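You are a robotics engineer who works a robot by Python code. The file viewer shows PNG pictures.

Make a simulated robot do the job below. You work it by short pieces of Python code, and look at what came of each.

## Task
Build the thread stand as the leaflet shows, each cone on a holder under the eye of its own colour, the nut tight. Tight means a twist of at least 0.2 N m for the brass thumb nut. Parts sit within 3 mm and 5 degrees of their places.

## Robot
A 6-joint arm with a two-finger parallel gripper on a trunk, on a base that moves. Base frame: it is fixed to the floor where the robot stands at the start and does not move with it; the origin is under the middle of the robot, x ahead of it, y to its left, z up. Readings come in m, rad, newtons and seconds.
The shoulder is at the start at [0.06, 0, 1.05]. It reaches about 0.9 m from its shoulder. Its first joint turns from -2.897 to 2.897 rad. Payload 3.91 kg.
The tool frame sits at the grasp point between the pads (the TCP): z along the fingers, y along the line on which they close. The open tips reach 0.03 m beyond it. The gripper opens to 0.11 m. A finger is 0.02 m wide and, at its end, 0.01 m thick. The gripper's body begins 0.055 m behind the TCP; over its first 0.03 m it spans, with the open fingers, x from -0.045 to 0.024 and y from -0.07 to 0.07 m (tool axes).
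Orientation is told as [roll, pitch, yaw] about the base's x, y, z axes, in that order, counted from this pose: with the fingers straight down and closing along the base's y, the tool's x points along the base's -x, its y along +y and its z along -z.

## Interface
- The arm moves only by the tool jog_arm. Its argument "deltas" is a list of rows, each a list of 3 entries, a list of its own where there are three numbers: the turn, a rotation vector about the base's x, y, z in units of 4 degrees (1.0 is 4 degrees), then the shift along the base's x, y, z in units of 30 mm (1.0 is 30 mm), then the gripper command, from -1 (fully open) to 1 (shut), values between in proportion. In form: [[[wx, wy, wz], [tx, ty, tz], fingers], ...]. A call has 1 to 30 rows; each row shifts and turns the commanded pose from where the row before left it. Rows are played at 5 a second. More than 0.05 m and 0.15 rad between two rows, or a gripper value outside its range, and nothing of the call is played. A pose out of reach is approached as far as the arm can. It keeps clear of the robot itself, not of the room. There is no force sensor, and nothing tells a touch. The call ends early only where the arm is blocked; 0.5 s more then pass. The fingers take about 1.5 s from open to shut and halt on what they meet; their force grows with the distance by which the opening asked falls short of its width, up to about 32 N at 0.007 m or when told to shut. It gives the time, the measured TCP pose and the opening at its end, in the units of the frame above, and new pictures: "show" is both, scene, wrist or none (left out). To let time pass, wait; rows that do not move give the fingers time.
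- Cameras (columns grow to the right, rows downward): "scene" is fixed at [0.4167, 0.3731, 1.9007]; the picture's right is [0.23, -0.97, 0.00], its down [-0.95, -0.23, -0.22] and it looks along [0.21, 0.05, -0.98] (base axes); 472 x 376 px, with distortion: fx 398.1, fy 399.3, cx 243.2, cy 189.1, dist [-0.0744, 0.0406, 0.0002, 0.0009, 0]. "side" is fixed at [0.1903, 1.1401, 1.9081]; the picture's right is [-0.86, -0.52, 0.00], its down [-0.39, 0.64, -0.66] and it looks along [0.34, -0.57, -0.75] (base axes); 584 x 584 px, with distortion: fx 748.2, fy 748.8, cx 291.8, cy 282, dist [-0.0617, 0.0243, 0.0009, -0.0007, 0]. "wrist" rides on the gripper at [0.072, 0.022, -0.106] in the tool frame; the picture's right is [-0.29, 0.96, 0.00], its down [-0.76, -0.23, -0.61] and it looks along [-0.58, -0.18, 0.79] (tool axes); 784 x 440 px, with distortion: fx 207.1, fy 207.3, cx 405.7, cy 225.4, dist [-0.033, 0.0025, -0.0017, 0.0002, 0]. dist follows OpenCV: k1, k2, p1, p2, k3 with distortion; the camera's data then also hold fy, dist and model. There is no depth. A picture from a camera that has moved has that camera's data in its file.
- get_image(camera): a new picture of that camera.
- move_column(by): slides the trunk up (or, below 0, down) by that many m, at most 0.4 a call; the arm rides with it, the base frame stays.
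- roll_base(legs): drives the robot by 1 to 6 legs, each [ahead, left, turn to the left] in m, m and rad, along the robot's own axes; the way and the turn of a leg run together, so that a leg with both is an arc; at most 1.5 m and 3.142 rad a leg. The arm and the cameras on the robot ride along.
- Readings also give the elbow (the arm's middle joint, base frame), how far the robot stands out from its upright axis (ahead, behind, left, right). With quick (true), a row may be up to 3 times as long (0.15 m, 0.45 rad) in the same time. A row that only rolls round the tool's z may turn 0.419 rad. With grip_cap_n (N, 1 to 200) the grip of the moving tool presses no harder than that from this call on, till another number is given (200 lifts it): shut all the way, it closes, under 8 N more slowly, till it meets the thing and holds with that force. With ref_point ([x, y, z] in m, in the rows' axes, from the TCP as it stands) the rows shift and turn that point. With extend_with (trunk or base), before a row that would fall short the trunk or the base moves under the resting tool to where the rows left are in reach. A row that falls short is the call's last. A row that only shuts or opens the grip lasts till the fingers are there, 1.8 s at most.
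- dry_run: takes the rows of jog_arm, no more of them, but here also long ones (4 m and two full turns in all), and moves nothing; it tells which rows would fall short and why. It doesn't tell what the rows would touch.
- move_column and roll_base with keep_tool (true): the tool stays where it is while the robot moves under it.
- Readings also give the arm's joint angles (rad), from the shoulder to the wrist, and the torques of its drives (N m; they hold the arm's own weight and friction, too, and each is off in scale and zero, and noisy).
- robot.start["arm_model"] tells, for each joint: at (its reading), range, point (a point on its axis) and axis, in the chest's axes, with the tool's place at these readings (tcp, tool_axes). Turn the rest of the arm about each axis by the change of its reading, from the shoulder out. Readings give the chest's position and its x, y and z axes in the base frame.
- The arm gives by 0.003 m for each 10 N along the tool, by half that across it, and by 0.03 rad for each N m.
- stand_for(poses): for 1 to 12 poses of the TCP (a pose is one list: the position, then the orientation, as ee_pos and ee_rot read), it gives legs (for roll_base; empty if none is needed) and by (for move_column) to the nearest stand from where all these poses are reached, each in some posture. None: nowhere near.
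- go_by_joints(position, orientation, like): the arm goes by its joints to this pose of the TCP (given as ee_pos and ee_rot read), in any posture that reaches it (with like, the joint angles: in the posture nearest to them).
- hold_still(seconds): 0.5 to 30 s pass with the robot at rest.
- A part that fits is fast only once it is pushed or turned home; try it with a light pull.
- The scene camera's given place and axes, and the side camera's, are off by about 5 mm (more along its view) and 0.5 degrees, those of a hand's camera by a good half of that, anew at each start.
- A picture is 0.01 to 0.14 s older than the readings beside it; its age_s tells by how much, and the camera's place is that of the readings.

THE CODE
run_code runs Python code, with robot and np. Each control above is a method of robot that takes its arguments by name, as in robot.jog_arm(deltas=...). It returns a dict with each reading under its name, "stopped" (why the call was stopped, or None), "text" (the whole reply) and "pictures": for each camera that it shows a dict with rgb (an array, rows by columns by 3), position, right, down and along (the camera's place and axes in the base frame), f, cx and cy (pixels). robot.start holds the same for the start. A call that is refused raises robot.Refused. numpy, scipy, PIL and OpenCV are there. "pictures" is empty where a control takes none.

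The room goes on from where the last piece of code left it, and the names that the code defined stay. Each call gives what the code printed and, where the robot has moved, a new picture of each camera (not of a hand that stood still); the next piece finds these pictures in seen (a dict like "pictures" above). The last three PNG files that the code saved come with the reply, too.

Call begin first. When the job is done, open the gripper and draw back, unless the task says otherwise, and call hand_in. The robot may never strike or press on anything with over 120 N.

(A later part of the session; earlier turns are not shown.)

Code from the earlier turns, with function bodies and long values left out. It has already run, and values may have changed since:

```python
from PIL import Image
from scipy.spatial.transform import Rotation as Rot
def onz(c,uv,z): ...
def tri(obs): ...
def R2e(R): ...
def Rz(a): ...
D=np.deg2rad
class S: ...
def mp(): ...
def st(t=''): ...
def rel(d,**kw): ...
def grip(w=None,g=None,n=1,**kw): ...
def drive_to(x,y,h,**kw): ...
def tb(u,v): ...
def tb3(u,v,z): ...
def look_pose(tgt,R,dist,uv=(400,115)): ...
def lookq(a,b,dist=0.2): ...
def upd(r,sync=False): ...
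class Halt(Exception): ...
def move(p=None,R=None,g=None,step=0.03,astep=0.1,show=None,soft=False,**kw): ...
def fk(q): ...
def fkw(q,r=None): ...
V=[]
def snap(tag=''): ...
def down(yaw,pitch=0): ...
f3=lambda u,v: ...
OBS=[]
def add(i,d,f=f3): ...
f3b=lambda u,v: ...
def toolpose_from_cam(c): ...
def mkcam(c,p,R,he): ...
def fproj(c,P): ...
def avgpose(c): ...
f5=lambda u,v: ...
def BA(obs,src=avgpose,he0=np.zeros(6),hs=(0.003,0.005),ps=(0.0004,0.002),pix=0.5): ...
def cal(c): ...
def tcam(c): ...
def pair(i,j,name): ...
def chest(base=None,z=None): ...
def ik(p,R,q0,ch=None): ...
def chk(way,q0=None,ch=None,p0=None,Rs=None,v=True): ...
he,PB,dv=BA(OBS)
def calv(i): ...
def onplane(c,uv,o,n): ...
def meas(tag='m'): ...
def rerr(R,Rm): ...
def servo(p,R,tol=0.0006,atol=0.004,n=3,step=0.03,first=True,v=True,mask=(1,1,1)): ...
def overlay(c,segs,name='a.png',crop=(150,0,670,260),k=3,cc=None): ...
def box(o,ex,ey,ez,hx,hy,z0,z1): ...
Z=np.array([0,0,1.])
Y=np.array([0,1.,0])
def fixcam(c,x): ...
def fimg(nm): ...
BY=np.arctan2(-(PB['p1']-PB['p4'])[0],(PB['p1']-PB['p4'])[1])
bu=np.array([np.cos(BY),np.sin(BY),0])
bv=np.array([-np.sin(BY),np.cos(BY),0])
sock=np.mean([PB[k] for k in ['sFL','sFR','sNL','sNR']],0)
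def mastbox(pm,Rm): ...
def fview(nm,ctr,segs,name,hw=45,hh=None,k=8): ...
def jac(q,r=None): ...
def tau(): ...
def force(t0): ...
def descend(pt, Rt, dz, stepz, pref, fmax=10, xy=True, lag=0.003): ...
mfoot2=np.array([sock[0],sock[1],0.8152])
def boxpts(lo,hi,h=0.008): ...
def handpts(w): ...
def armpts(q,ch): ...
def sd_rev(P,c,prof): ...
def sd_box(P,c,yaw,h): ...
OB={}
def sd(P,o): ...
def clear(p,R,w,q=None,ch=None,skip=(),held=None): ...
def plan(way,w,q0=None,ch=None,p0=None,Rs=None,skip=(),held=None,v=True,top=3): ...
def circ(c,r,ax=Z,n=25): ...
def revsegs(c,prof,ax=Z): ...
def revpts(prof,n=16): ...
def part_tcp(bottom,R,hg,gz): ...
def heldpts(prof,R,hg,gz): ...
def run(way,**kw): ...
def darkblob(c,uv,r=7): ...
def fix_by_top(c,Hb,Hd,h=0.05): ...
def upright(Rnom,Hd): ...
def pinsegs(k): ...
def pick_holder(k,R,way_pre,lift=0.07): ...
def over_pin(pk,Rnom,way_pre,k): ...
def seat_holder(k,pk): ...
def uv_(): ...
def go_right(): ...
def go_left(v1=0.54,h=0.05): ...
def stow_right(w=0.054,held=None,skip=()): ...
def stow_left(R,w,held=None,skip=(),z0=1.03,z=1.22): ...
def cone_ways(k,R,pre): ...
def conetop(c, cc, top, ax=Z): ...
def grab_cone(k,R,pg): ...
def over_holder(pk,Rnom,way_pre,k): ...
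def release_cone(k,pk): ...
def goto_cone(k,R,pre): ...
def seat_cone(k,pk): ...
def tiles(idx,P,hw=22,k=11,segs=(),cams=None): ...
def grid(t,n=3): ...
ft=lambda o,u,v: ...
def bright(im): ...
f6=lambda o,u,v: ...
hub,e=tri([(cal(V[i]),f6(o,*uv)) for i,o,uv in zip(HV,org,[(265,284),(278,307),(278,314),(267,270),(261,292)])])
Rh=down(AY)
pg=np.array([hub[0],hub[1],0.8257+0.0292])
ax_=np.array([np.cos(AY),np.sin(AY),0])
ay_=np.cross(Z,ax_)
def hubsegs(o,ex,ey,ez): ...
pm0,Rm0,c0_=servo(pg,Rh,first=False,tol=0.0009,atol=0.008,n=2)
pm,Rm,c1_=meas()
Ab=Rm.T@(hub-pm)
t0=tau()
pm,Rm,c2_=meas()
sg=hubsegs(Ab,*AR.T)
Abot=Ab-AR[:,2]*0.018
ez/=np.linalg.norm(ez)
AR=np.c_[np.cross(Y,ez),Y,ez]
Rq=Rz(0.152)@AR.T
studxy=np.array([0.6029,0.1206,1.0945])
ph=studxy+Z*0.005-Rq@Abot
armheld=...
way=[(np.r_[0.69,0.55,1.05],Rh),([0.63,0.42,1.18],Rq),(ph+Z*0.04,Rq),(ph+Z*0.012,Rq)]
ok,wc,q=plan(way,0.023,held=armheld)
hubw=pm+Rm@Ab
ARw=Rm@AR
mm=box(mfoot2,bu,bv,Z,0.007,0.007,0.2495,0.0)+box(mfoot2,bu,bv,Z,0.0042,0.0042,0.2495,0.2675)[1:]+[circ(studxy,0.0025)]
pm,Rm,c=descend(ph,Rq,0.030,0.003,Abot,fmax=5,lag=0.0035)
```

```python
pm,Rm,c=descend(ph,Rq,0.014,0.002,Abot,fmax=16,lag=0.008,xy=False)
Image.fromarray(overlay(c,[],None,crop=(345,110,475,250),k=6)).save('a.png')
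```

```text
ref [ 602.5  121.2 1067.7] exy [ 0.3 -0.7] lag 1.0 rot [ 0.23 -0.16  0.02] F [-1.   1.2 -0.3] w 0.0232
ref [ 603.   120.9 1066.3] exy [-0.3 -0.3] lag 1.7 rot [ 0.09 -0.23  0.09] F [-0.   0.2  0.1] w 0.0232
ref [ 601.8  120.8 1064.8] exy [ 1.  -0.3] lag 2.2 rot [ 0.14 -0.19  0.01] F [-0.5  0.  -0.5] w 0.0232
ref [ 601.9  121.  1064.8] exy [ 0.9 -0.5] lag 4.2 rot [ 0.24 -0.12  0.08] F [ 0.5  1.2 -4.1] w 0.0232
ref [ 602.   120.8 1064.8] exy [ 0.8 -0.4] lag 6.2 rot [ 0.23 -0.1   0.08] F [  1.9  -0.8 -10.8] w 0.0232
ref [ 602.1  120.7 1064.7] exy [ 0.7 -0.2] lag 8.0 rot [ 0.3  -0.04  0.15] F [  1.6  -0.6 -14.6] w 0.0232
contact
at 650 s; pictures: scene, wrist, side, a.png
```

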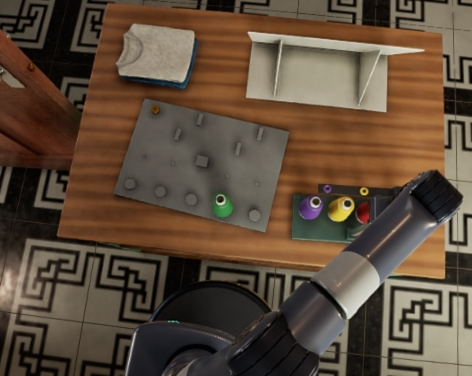

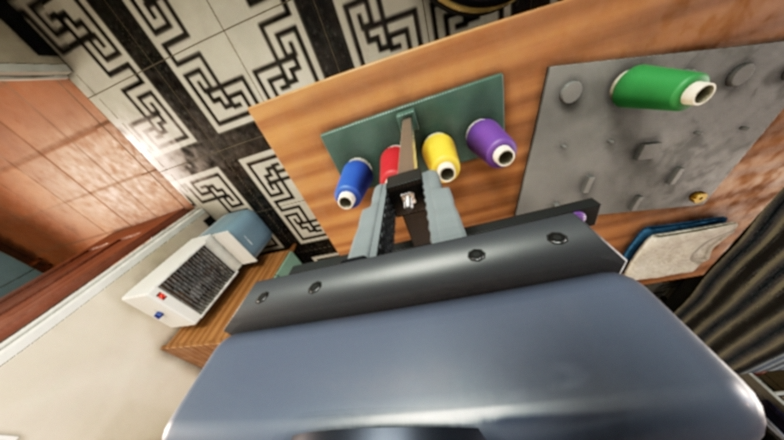

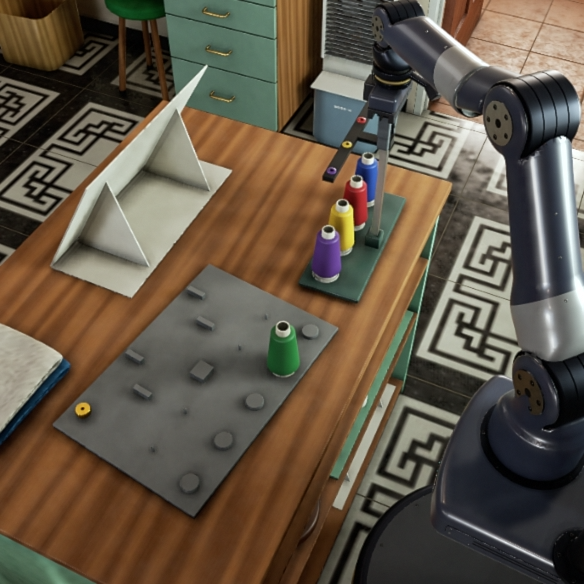

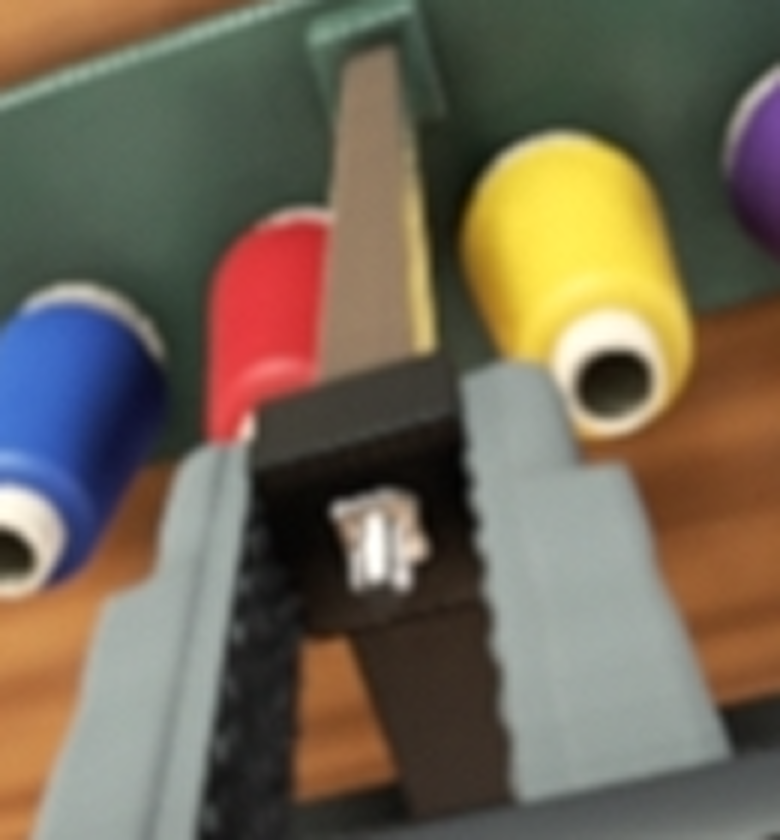

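```python
rel([0,0,0.0055]); grip(0.05); rel([0,0,0.05],step=0.015)
hubT=np.array([0.6029,0.1206,1.0828]); bu2=Rz(0.152)[:,0]; bv2=Rz(0.152)[:,1]
OB['hub']=('box',hubT-Z*0.009,0.152,[0.0115,0.0115,0.009]); OB['bar']=('box',hubT+bu2*0.0605-Z*0.012,0.152,[0.011,0.131,0.007]); OB['stem']=('box',hubT+bu2*0.03-Z*0.013,0.152,[0.02,0.009,0.006])
OB['mast']=('box',[sock[0],sock[1],0.94],BY,[0.007,0.007,0.125]); OB['stud']=('rev',hubT,[(0,0),(0.003,0),(0.003,0.012),(0,0.012)])
grip(0.11)
way=[]
for yaw,pit in [(8,0),(-60,0),(8,32),(-70,32)]:
    R=down(D(yaw),D(pit)); p=look_pose(hubT+Z*0.005,R,0.172,(405,135)); way.append((p,R))
ok,wc,q=plan(way,0.11); assert ok and wc>0.015
SV=[]
for p,R in way:
    move(p,R,astep=0.12); snap('stud'); SV.append(len(V)-1)
t,org=tiles(SV,hubT+Z*0.002,hw=28,k=7); t2,_=tiles(SV,hubT+Z*0.002,hw=28,k=7,segs=hubsegs(hubT,bu2,bv2,Z)+[circ(studxy,0.0025)])
Image.fromarray(grid(t+t2,4)).save('a.png'); print(org)
a=overlay(V[SV[0]],hubsegs(hubT,bu2,bv2,Z)[-4:],None); b=overlay(V[SV[2]],hubsegs(hubT,bu2,bv2,Z)[-4:],None); Image.fromarray(np.vstack([a,b])).save('b.png')
```

```text
q [ 0.65  0.76  0.67 -0.    1.72 -0.74] |q5|>1.69 lim 0.29 err 0.0000 [('finger-bar', 44), ('finger-hub', 53), ('finger-stud', 54)]
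  q [ 0.71  0.75  0.68 -0.    1.71  0.39] |q5|>1.71 lim 0.29 err 0.0000 [('finger-bar', 43), ('finger-stem', 45), ('finger-hub', 52)]
  q [ 0.86  0.46  1.2   0.48  1.18 -1.07] |q5|>1.18 lim 0.39 err 0.0000 [('finger-bar', 45), ('finger-stem', 47), ('finger-stud', 50)]
  q [ 0.54  0.4   1.29 -0.42  1.06  0.87] |q5|>0.88 lim 0.91 err 0.0000 [('finger-bar', 47), ('finger-stem', 49), ('finger-hub', 54)]
[(np.int64(374), np.int64(109)), (np.int64(378), np.int64(108)), (np.int64(376), np.int64(108)), (np.int64(379), np.int64(106))]
at 662 s; pictures: scene, wrist, side, a.png, b.png
```

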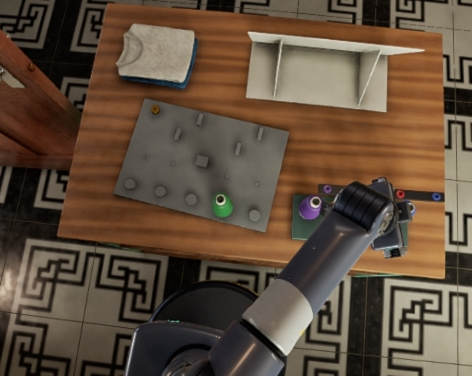

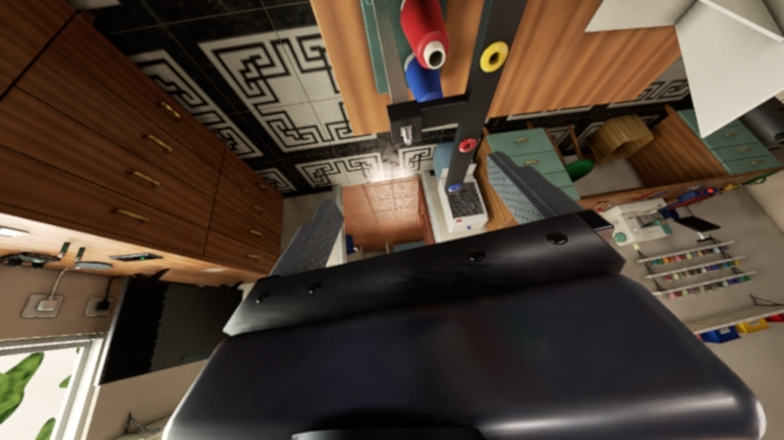

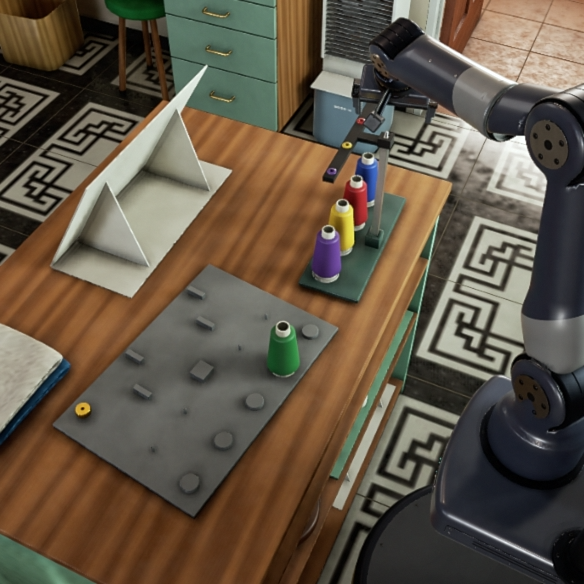

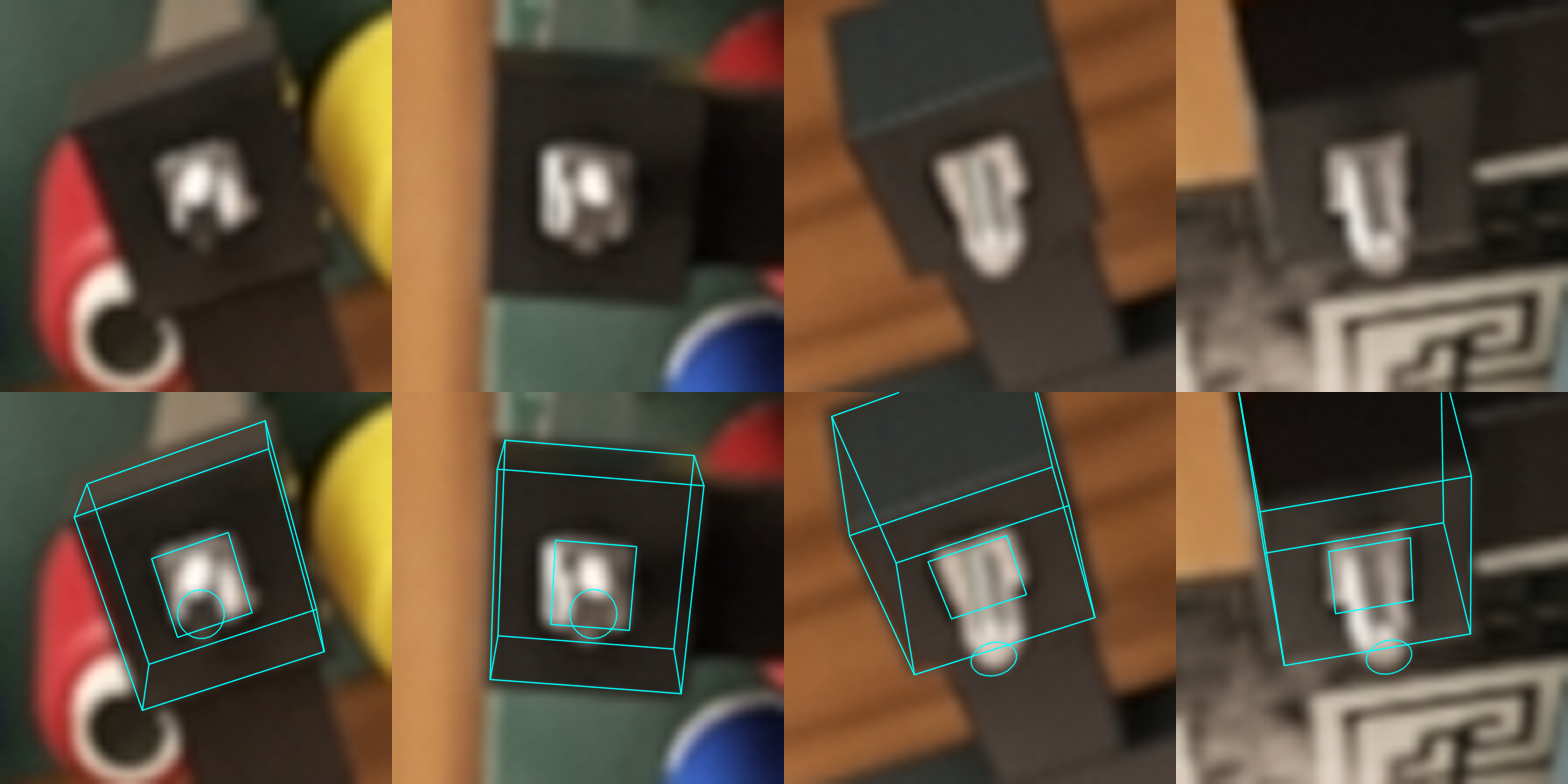

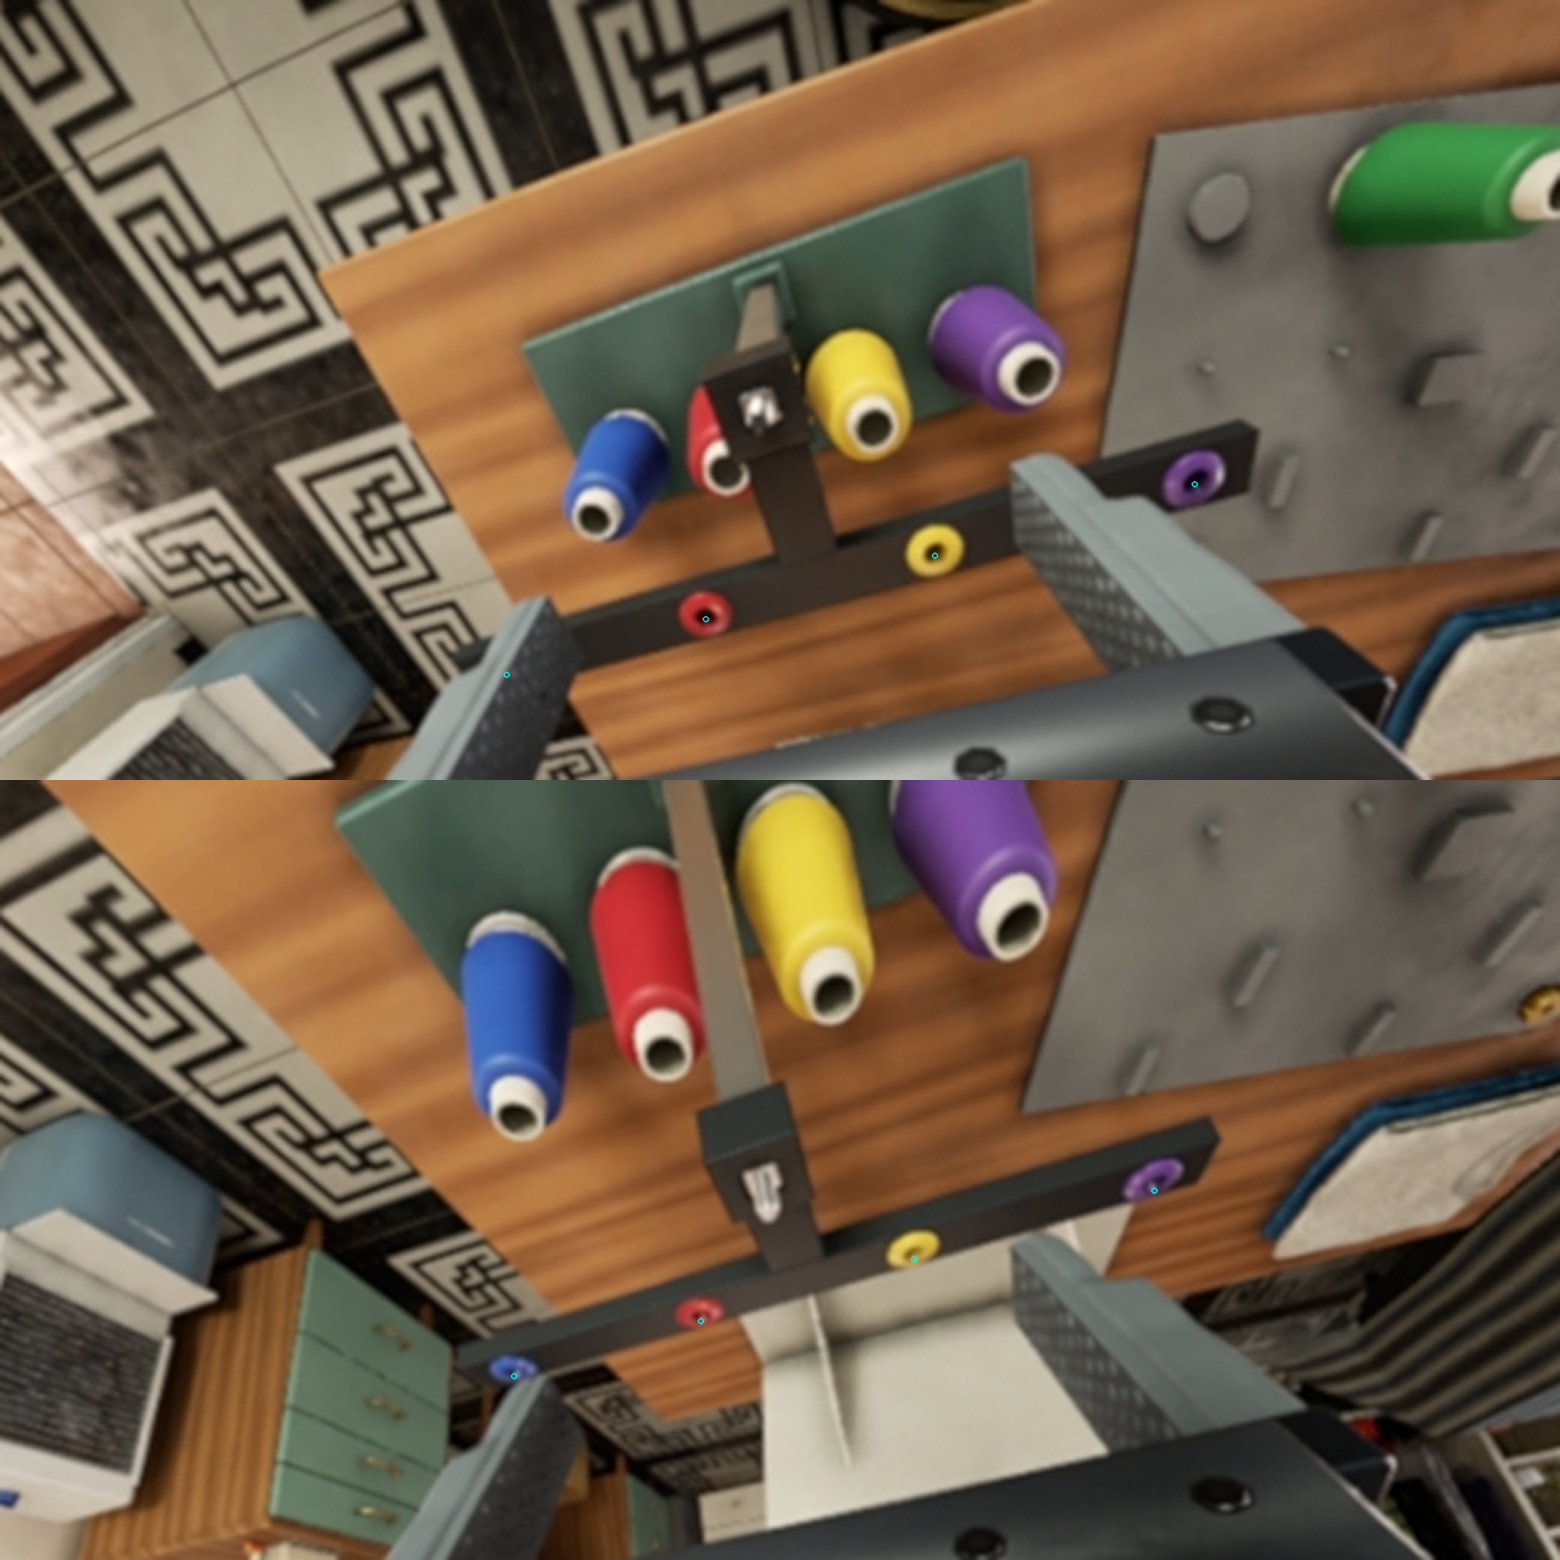

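```python
way=[([0.58,0.16,1.22],down(D(-30),D(20))),([0.53,0.42,1.2],down(0.05))]
ok,wc,q=plan(way,0.11); assert ok and wc>0.02
run(way,astep=0.12)
drive_to(*tb(0.14,0.625),0.127); drive_to(*tb(0.188,0.625),0.127); print(uv_(),S.r['robot x, y, heading'])
nutc=PB['nut']-Z*0.006
way=[([0.72,0.72,1.02],down(0.127,D(10)))]
for yaw,pit,uv in [(7,35,(405,125)),(-40,25,(405,135)),(55,25,(405,135)),(7,10,(405,160))]:
    R=down(D(yaw),D(pit)); p=look_pose(nutc,R,0.18,uv); way.append((p,R))
print([w[0] for w in way]); ok,wc,q=plan(way,0.11); print(ok,wc)
```

```text
q [ 0.65  0.33  1.12  0.03  1.34 -0.08] |q5|>1.08 lim 0.67 err 0.0000 [('finger-bar', 59), ('finger-stem', 64), ('finger-stud', 64)]
  q [ 0.1   0.16  1.35 -0.    1.63 -0.09] |q5|>1.36 lim 0.37 err 0.0000 [('finger-stud', 104), ('finger-hub', 112), ('finger-bar', 112)]
[0.1923 0.624 ] [0.1117, 0.6433, 0.13]
[[0.72, 0.72, 1.02], array([0.8229, 0.7278, 0.8966]), array([0.8279, 0.7364, 0.8936]), array([0.8372, 0.7291, 0.8936]), array([0.8335, 0.7364, 0.8841])]
  q [ 0.    0.68  1.19 -0.    1.09 -0.  ] |q5|>1.09 lim 0.43 err 0.0000 [('finger-mat', 180), ('finger-ped', 182), ('finger-table', 188)]
  q [ 0.01  0.96  1.22  0.01  0.35 -0.01] |q5|>0.35 lim 1.03 err 0.0000 [('finger-nut', 54), ('finger-mat', 57), ('finger-table', 65)]
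  q [-0.1   1.1   0.88 -0.44  0.94  1.15] |q5|>0.41 lim 0.84 err 0.0000 [('finger-shirts', 36), ('finger-nut', 52), ('finger-mat', 53)]
  q [ 0.12  1.13  0.82  0.43  0.97 -1.15] |q5|>0.65 lim 0.79 err 0.0000 [('finger-shirts', 31), ('finger-nut', 52), ('finger-mat', 53)]
  q [ 0.    1.17  0.72 -0.    1.08  0.01] |q5|>0.93 lim 0.69 err 0.0000 [('finger-shirts', 32), ('finger-mat', 44), ('finger-nut', 50)]
True 0.03123393699099347
at 669 s; pictures: scene, wrist, side
```

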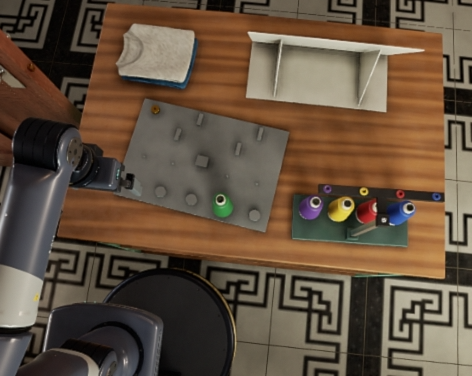

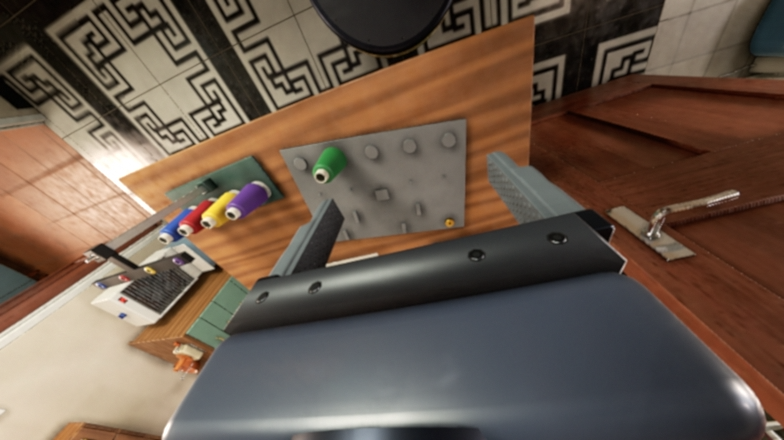

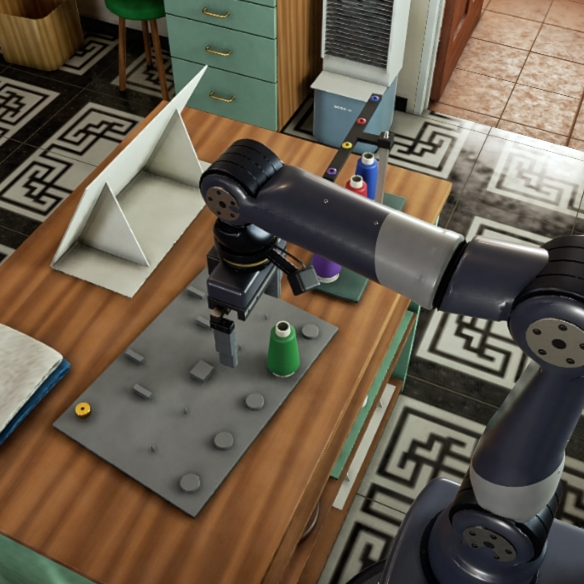

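```python
grip(0.07); move(*way[0]); NV=[]
for p,R in way[1:]:
    move(p,R,astep=0.12); snap('nut'); NV.append(len(V)-1)
nb=np.r_[PB['nut'][:2],0.8095]
t,org=tiles(NV,nutc,hw=28,k=7); t2,_=tiles(NV,nutc,hw=28,k=7,segs=[circ(nb,0.013),circ(PB['nut'],0.013),[PB['nut']]])
Image.fromarray(grid(t+t2,4)).save('a.png'); print(org)
```

```text
[(np.int64(376), np.int64(97)), (np.int64(376), np.int64(107)), (np.int64(379), np.int64(106)), (np.int64(378), np.int64(131))]
at 683 s; pictures: scene, wrist, side, a.png
```

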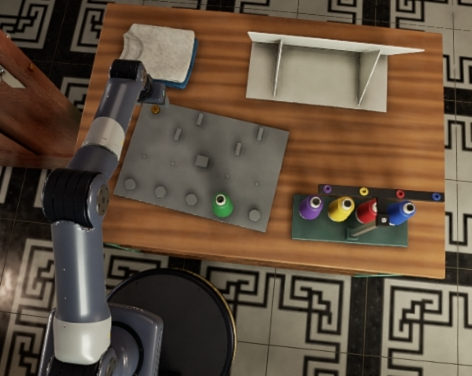

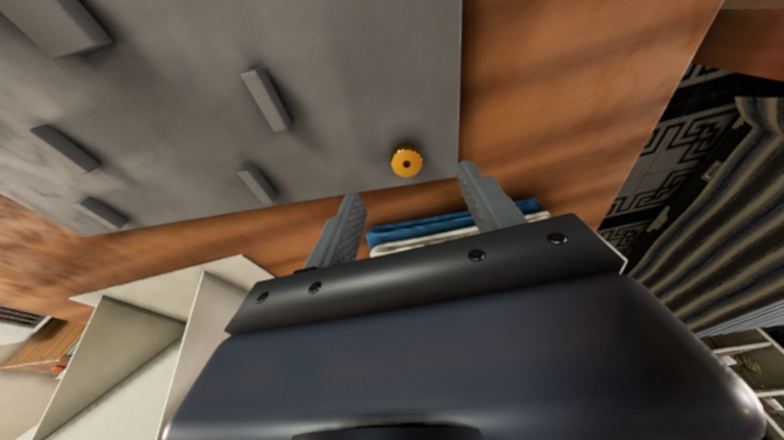

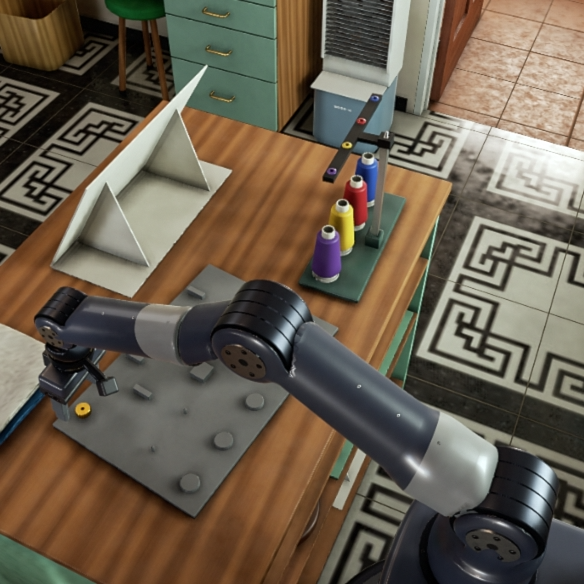

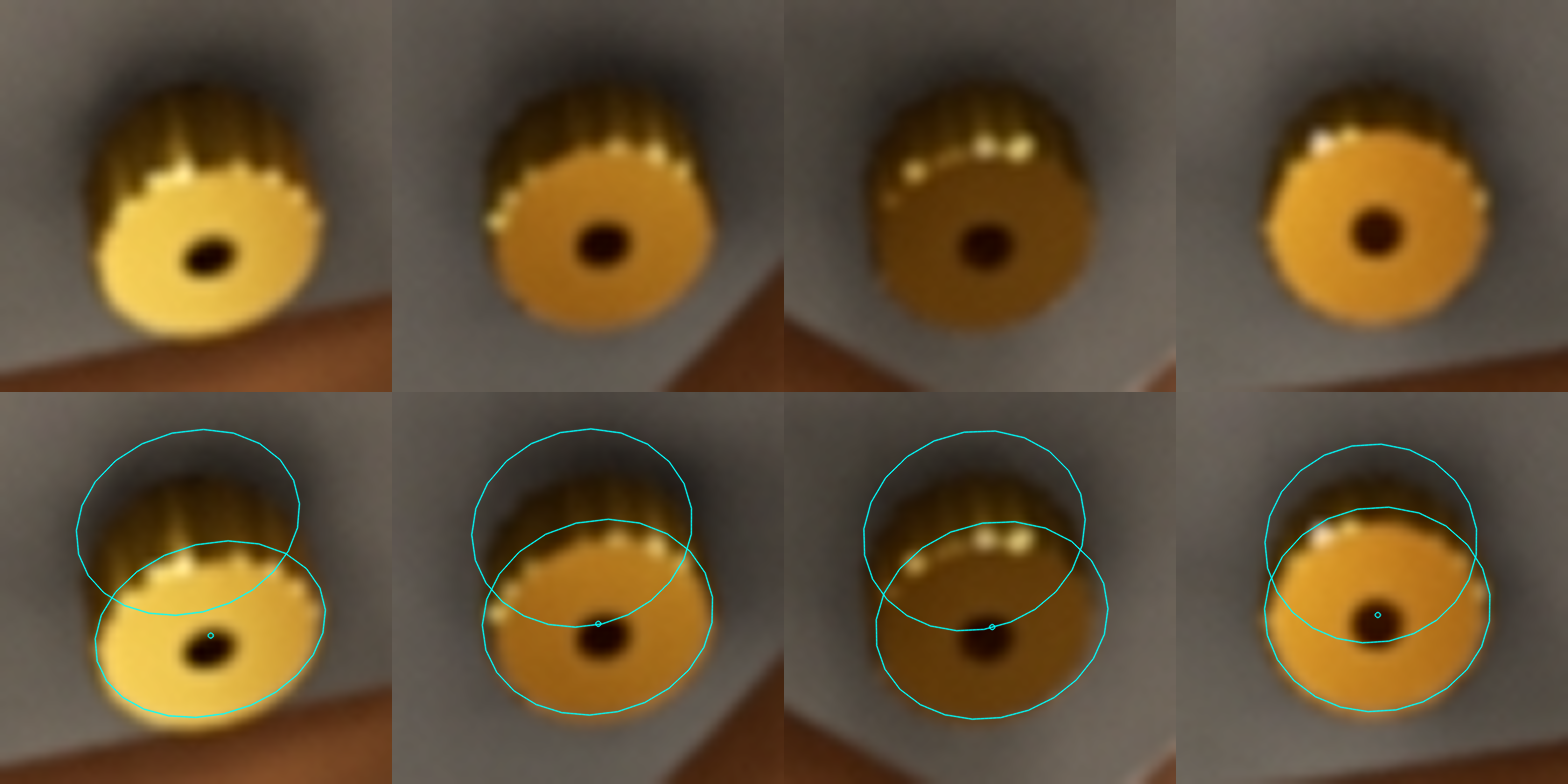

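```python
f7=lambda o,u,v:(o[0]+(u+.5)/7-.5,o[1]+(v+.5)/7-.5)
ob=[(cal(V[i]),darkblob(V[i],f7(o,*uv),6)) for i,o,uv in zip(NV,org,[(209,257),(211,245),(202,246),(201,232)])]
nutT,e=tri(ob+[(calv(i),uv) for i,k,uv in OBS if k=='nut' and i in (15,16,20)]); print(nutT,e, tri(ob))
cc=cal(V[NV[0]]); d=nutT-cc['position']; d[2]=0; d/=np.linalg.norm(d)
print('bottom',onplane(cc,f7(org[0],192,84),nutT-d*0.0125,d),'top rim',onplane(cc,f7(org[0],205,168),nutT-d*0.0125,d))
Rn=down(0.127)
pg=np.r_[nutT[:2],nutT[2]-0.0105+0.0292]
OB['nut']=('rev',nutT-Z*0.012,[(0,0),(0.0125,0),(0.0125,0.012),(0,0.012)])
way=[(pg+Z*0.03,Rn),(pg,Rn)]; print(plan(way,0.042))
grip(0.042)
pm,Rm,c=servo(pg+Z*0.02,Rn,tol=0.0006,atol=0.005,n=3,step=0.015)
def nutsegs(o,ax=Z): return [circ(o,0.0125,ax),circ(o-ax*0.012,0.0125,ax),[o]]
overlay(c,nutsegs(nutT),'a.png',crop=(345,130,475,250),k=7)
cc=cal(c); print(onz(cc,darkblob(c,fproj(cc,nutT)[0],6),nutT[2])-nutT); st()
```

```text
[0.8361 0.7367 0.8262] [0.0004, 0.0006, 0.0006, 0.0003, 0.0009, 0.0006, 0.0006] (array([0.8366, 0.7367, 0.8264]), [0.0, 0.0001, 0.0001, 0.0002])
bottom [0.8236 0.7382 0.8153] top rim [0.8236 0.7377 0.8268]
  q [ 0.    1.32  0.42 -0.    1.39  0.  ] |q5|>1.23 lim 0.39 err 0.0000 [('finger-nut', 21), ('finger-mat', 36), ('finger-table', 44)]
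  q [ 0.    1.37  0.43 -0.    1.35  0.  ] |q5|>1.35 lim 0.39 err 0.0000 [('finger-mat', 6), ('finger-nut', 9), ('finger-table', 14)]
(True, 0.005916468019036174, array([ 0.0016,  1.3654,  0.    ,  0.4308, -0.0004,  1.346 ,  0.0014]))
  servo 0 [-1.27  0.45 -0.38] [0.07 0.11 0.19]
  servo 1 [-0.26  0.59 -0.05] [0.09 0.09 0.22]
  servo 2 [-0.7  -0.05  1.38] [0.07 0.11 0.22]
  servo 3 [ 2.08 -0.45 -0.43] [0.07 0.12 0.17]
[-0.0004  0.0004  0.    ]
 t 685.8 pos [0.8337 0.7373 0.8652] rot [-0.001 -0.002  0.122] w 0.0416 | err mm [-0.5 -0.2 -0.5] deg [-0.04 -0.12 -0.29]
   q [ 0.003  1.318  0.     0.461 -0.002  1.36   0.002] tau [ -1.19 -26.28   0.83  -6.23  -0.09   0.01  -0.05] base [0.1117, 0.6434, 0.13] chestz 1.0502
at 686 s; pictures: scene, wrist, side, a.png
```

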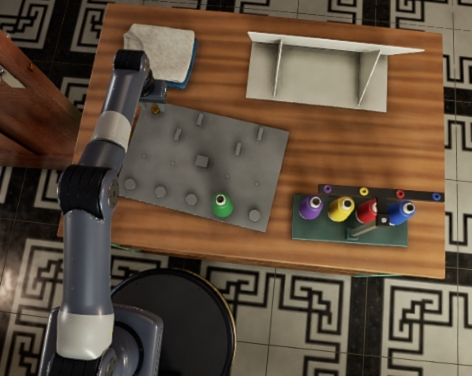

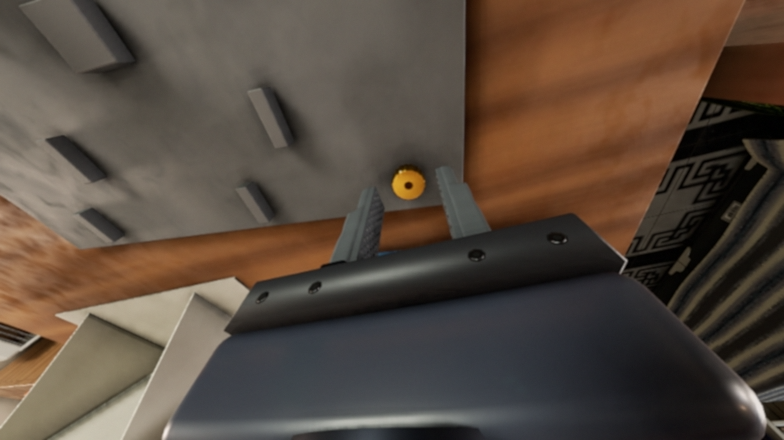

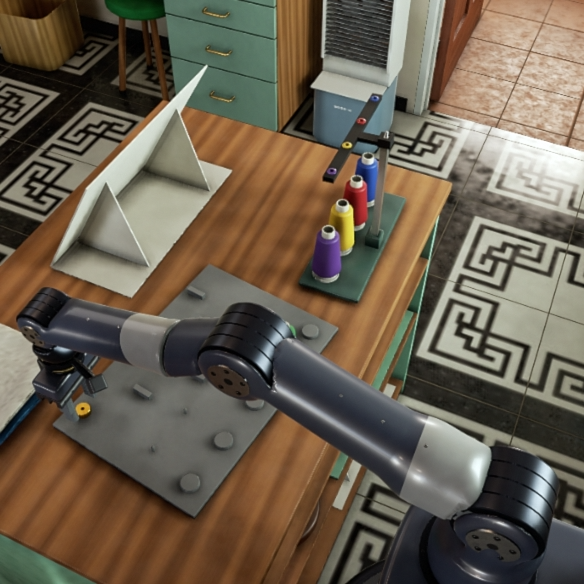

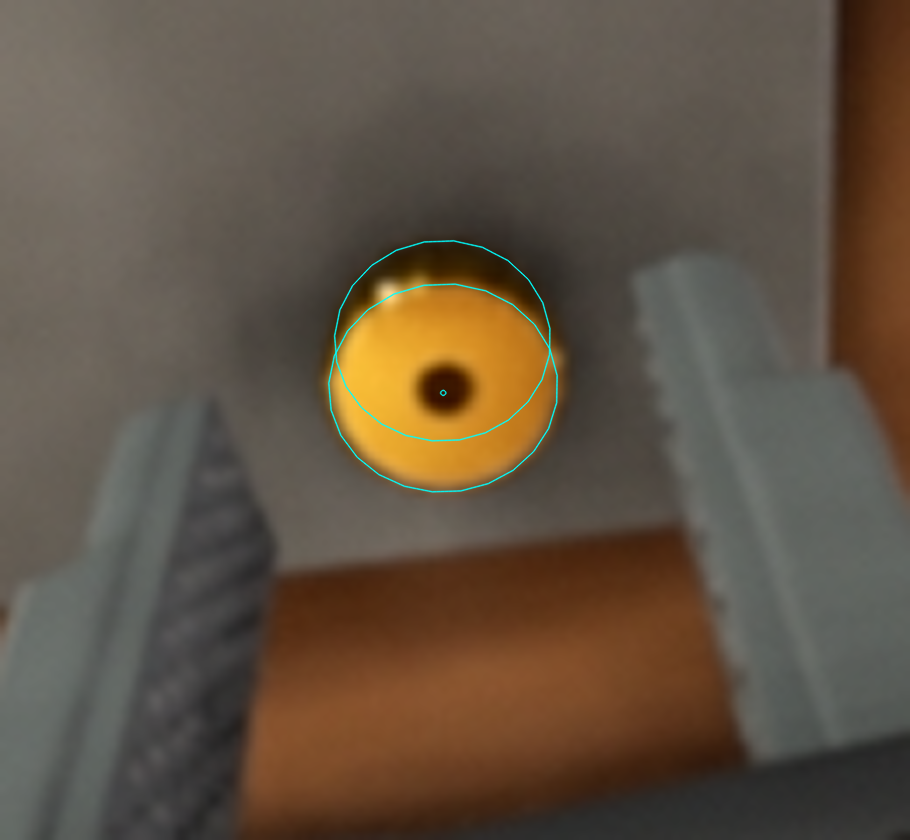

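```python
def nut_in_tool(c,ztop):
    pm,Rm=avgpose(c); cc=cal(c); g=np.r_[pm[:2],ztop]
    uv=darkblob(c,fproj(cc,nutT if ztop<0.9 else g)[0],6); return Rm.T@(onz(cc,uv,ztop)-pm),pm,Rm
pg=np.r_[nutT[:2],nutT[2]-0.0097+0.0292]
pm,Rm,c=meas(); rel(pg-pm+[0.0,0,0],step=0.007)
for k in range(8):
    pm,Rm,c=meas(); n_,_,_=nut_in_tool(c,nutT[2]); dz=pg[2]-pm[2]
    print(k,np.round(n_*1000,2),'dz %.2f'%(dz*1000))
    if abs(n_[0])<0.00045 and abs(n_[1])<0.0009 and abs(dz)<0.0009: break
    e=Rm@np.array([n_[0],n_[1],0]); rel(np.r_[e[:2],dz]*0.55)
Nt=n_.copy()
grip(g=1,grip_cap_n=200); pm,Rm,c=meas(); print('width',S.r['width'],nut_in_tool(c,nutT[2])[0])
t0=tau(); rel([0,0,0.012],step=0.004); print(force(t0)); rel([0,0,0.05],step=0.015)
pm,Rm,c=meas(); cc=tcam(c); Nt=onz(cc,darkblob(c,fproj(cc,Nt)[0],6),Nt[2]); print('in hand',Nt*1000,S.r['width'])
overlay(c,nutsegs(Nt,-Z),'a.png',crop=(345,130,475,250),k=7,cc=cc);
```

```text
0 [ 1.7   0.96 19.94] dz -0.45
1 [ 1.4   0.95 19.95] dz -0.45
2 [ 1.77 -0.1  19.11] dz 0.39
3 [-2.12 -0.62 20.92] dz -1.41
4 [-0.1   0.22 18.6 ] dz 0.90
5 [-0.13  0.25 18.81] dz 0.69
width 0.0246 [-0.0002  0.0001  0.019 ]
[-0.4429 -0.0789  0.8032]
in hand [-0.231   0.0587 18.8126] 0.0246
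at 692 s; pictures: scene, wrist, side, a.png
```

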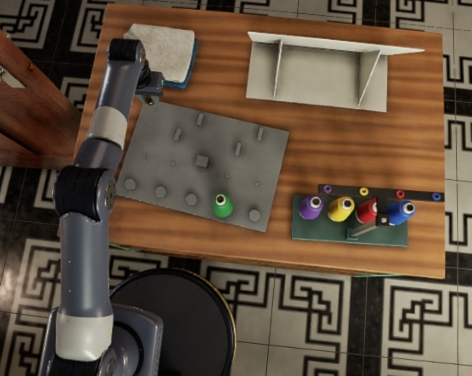

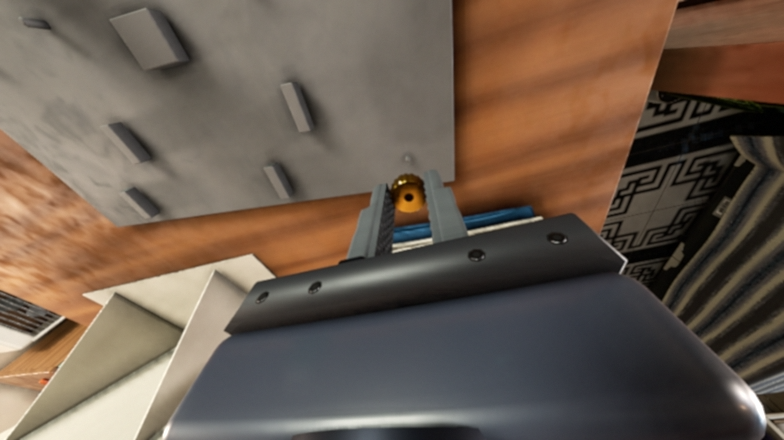

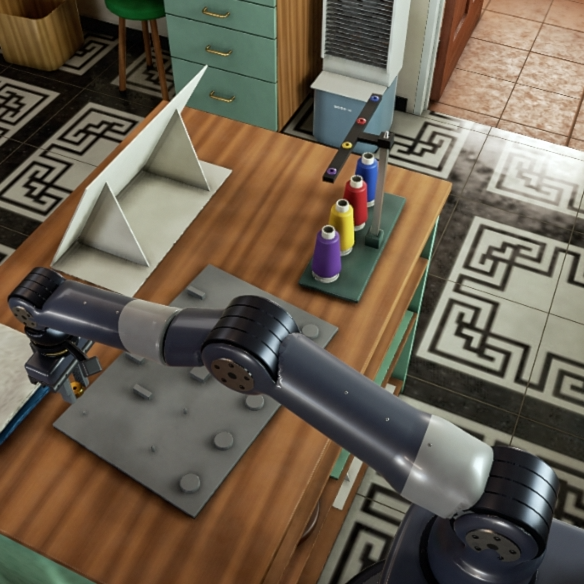

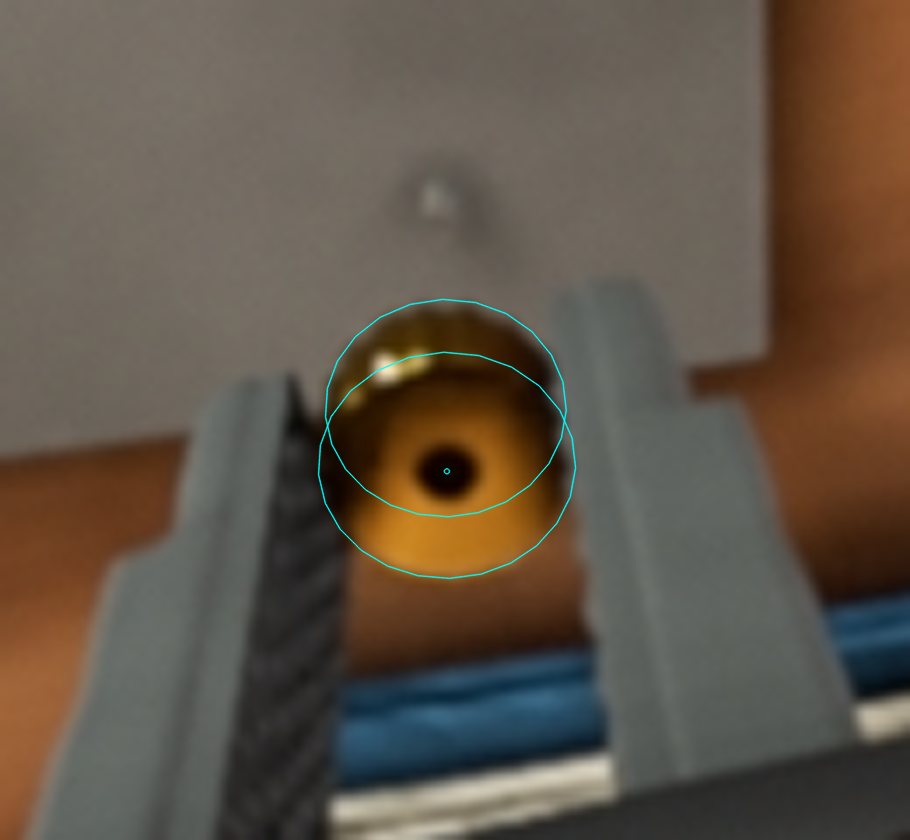

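```python
OB.pop('nut')
way=[([0.76,0.72,1.0],Rn),([0.54,0.68,1.2],Rn)]
ok,wc,q=plan(way,0.025); assert ok and wc>0.02
run(way,step=0.025)
upd(robot.move_column(by=0.08),True)
drive_to(*tb(0.12,0.6),0.127); drive_to(*tb(0.12,0.045),0.127); print(uv_()); st()
Nb=Nt+np.array([0,0,0.0118])
Rn0=down(0.152)
pn=studxy+Z*0.006-Rn0@Nb
way=[(pn+Z*0.05,Rn0),(pn+Z*0.01,Rn0)]
ok,wc,q=plan(way,0.025); assert ok and wc>0.01
run(way,step=0.02)
pm,Rm,c=servo(pn,Rn0,tol=0.0005,atol=0.005,n=3,step=0.006); st()
sg=nutsegs(pm+Rm@Nt,-Rm[:,2])+hubsegs(hubT,bu2,bv2,Z)[:-4]+[circ(studxy,0.0025)]
Image.fromarray(np.hstack([bright(overlay(c,s_,None,crop=(355,120,465,240),k=7)) for s_ in [[],sg]])).save('a.png')
```

```text
q [ 0.01  0.91  0.85 -0.    1.38 -0.01] |q5|>1.38 lim 0.50 err 0.0000 [('finger-mat', 87), ('finger-table', 96), ('finger-shirts', 101)]
  q [ 0.05  0.17  1.33 -0.    1.63 -0.05] |q5|>1.38 lim 0.37 err 0.0000 [('finger-mat', 178), ('finger-table', 186), ('finger-ped', 199)]
[0.1222 0.0419]
 t 702.4 pos [0.5473 0.0946 1.2809] rot [-0.002  0.001  0.124] w 0.0246 | err mm [0. 0. 0.] deg [0. 0. 0.]
   q [ 0.058  0.173  0.     1.33  -0.002  1.637 -0.052] tau [-1.26 -9.43  0.83 -6.84 -0.19  0.07 -0.03] base [0.1159, 0.057, 0.132] chestz 1.1302
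  q [ 0.    0.38  1.38 -0.    1.38 -0.02] |q5|>1.38 lim 0.42 err 0.0000 [('finger-stud', 58), ('finger-hub', 69), ('finger-stem', 76)]
  q [ 0.    0.42  1.46 -0.    1.27 -0.02] |q5|>1.27 lim 0.68 err 0.0000 [('finger-stud', 19), ('finger-hub', 29), ('finger-stem', 36)]
  servo 0 [1.12 0.14 0.46] [0.16 0.36 0.02]
  servo 1 [-0.76 -0.   -0.23] [-0.18 -0.36 -0.03]
  servo 2 [ 1.19  1.37 -0.43] [-0.23  0.12 -0.08]
  servo 3 [-1.01 -0.5   0.36] [-0.2   0.09 -0.07]
 t 707.5 pos [0.6037 0.1209 1.1307] rot [ 0.003 -0.002  0.153] w 0.0246 | err mm [-0.3 -0.9 -0.2] deg [ 0.21 -0.09  0.07]
   q [ 0.007  0.421  0.     1.484  0.003  1.234 -0.028] tau [ -1.14 -13.31   0.81  -6.28  -0.13   0.11  -0.05] base [0.1159, 0.0571, 0.132] chestz 1.1302
at 708 s; pictures: scene, wrist, side, a.png
```

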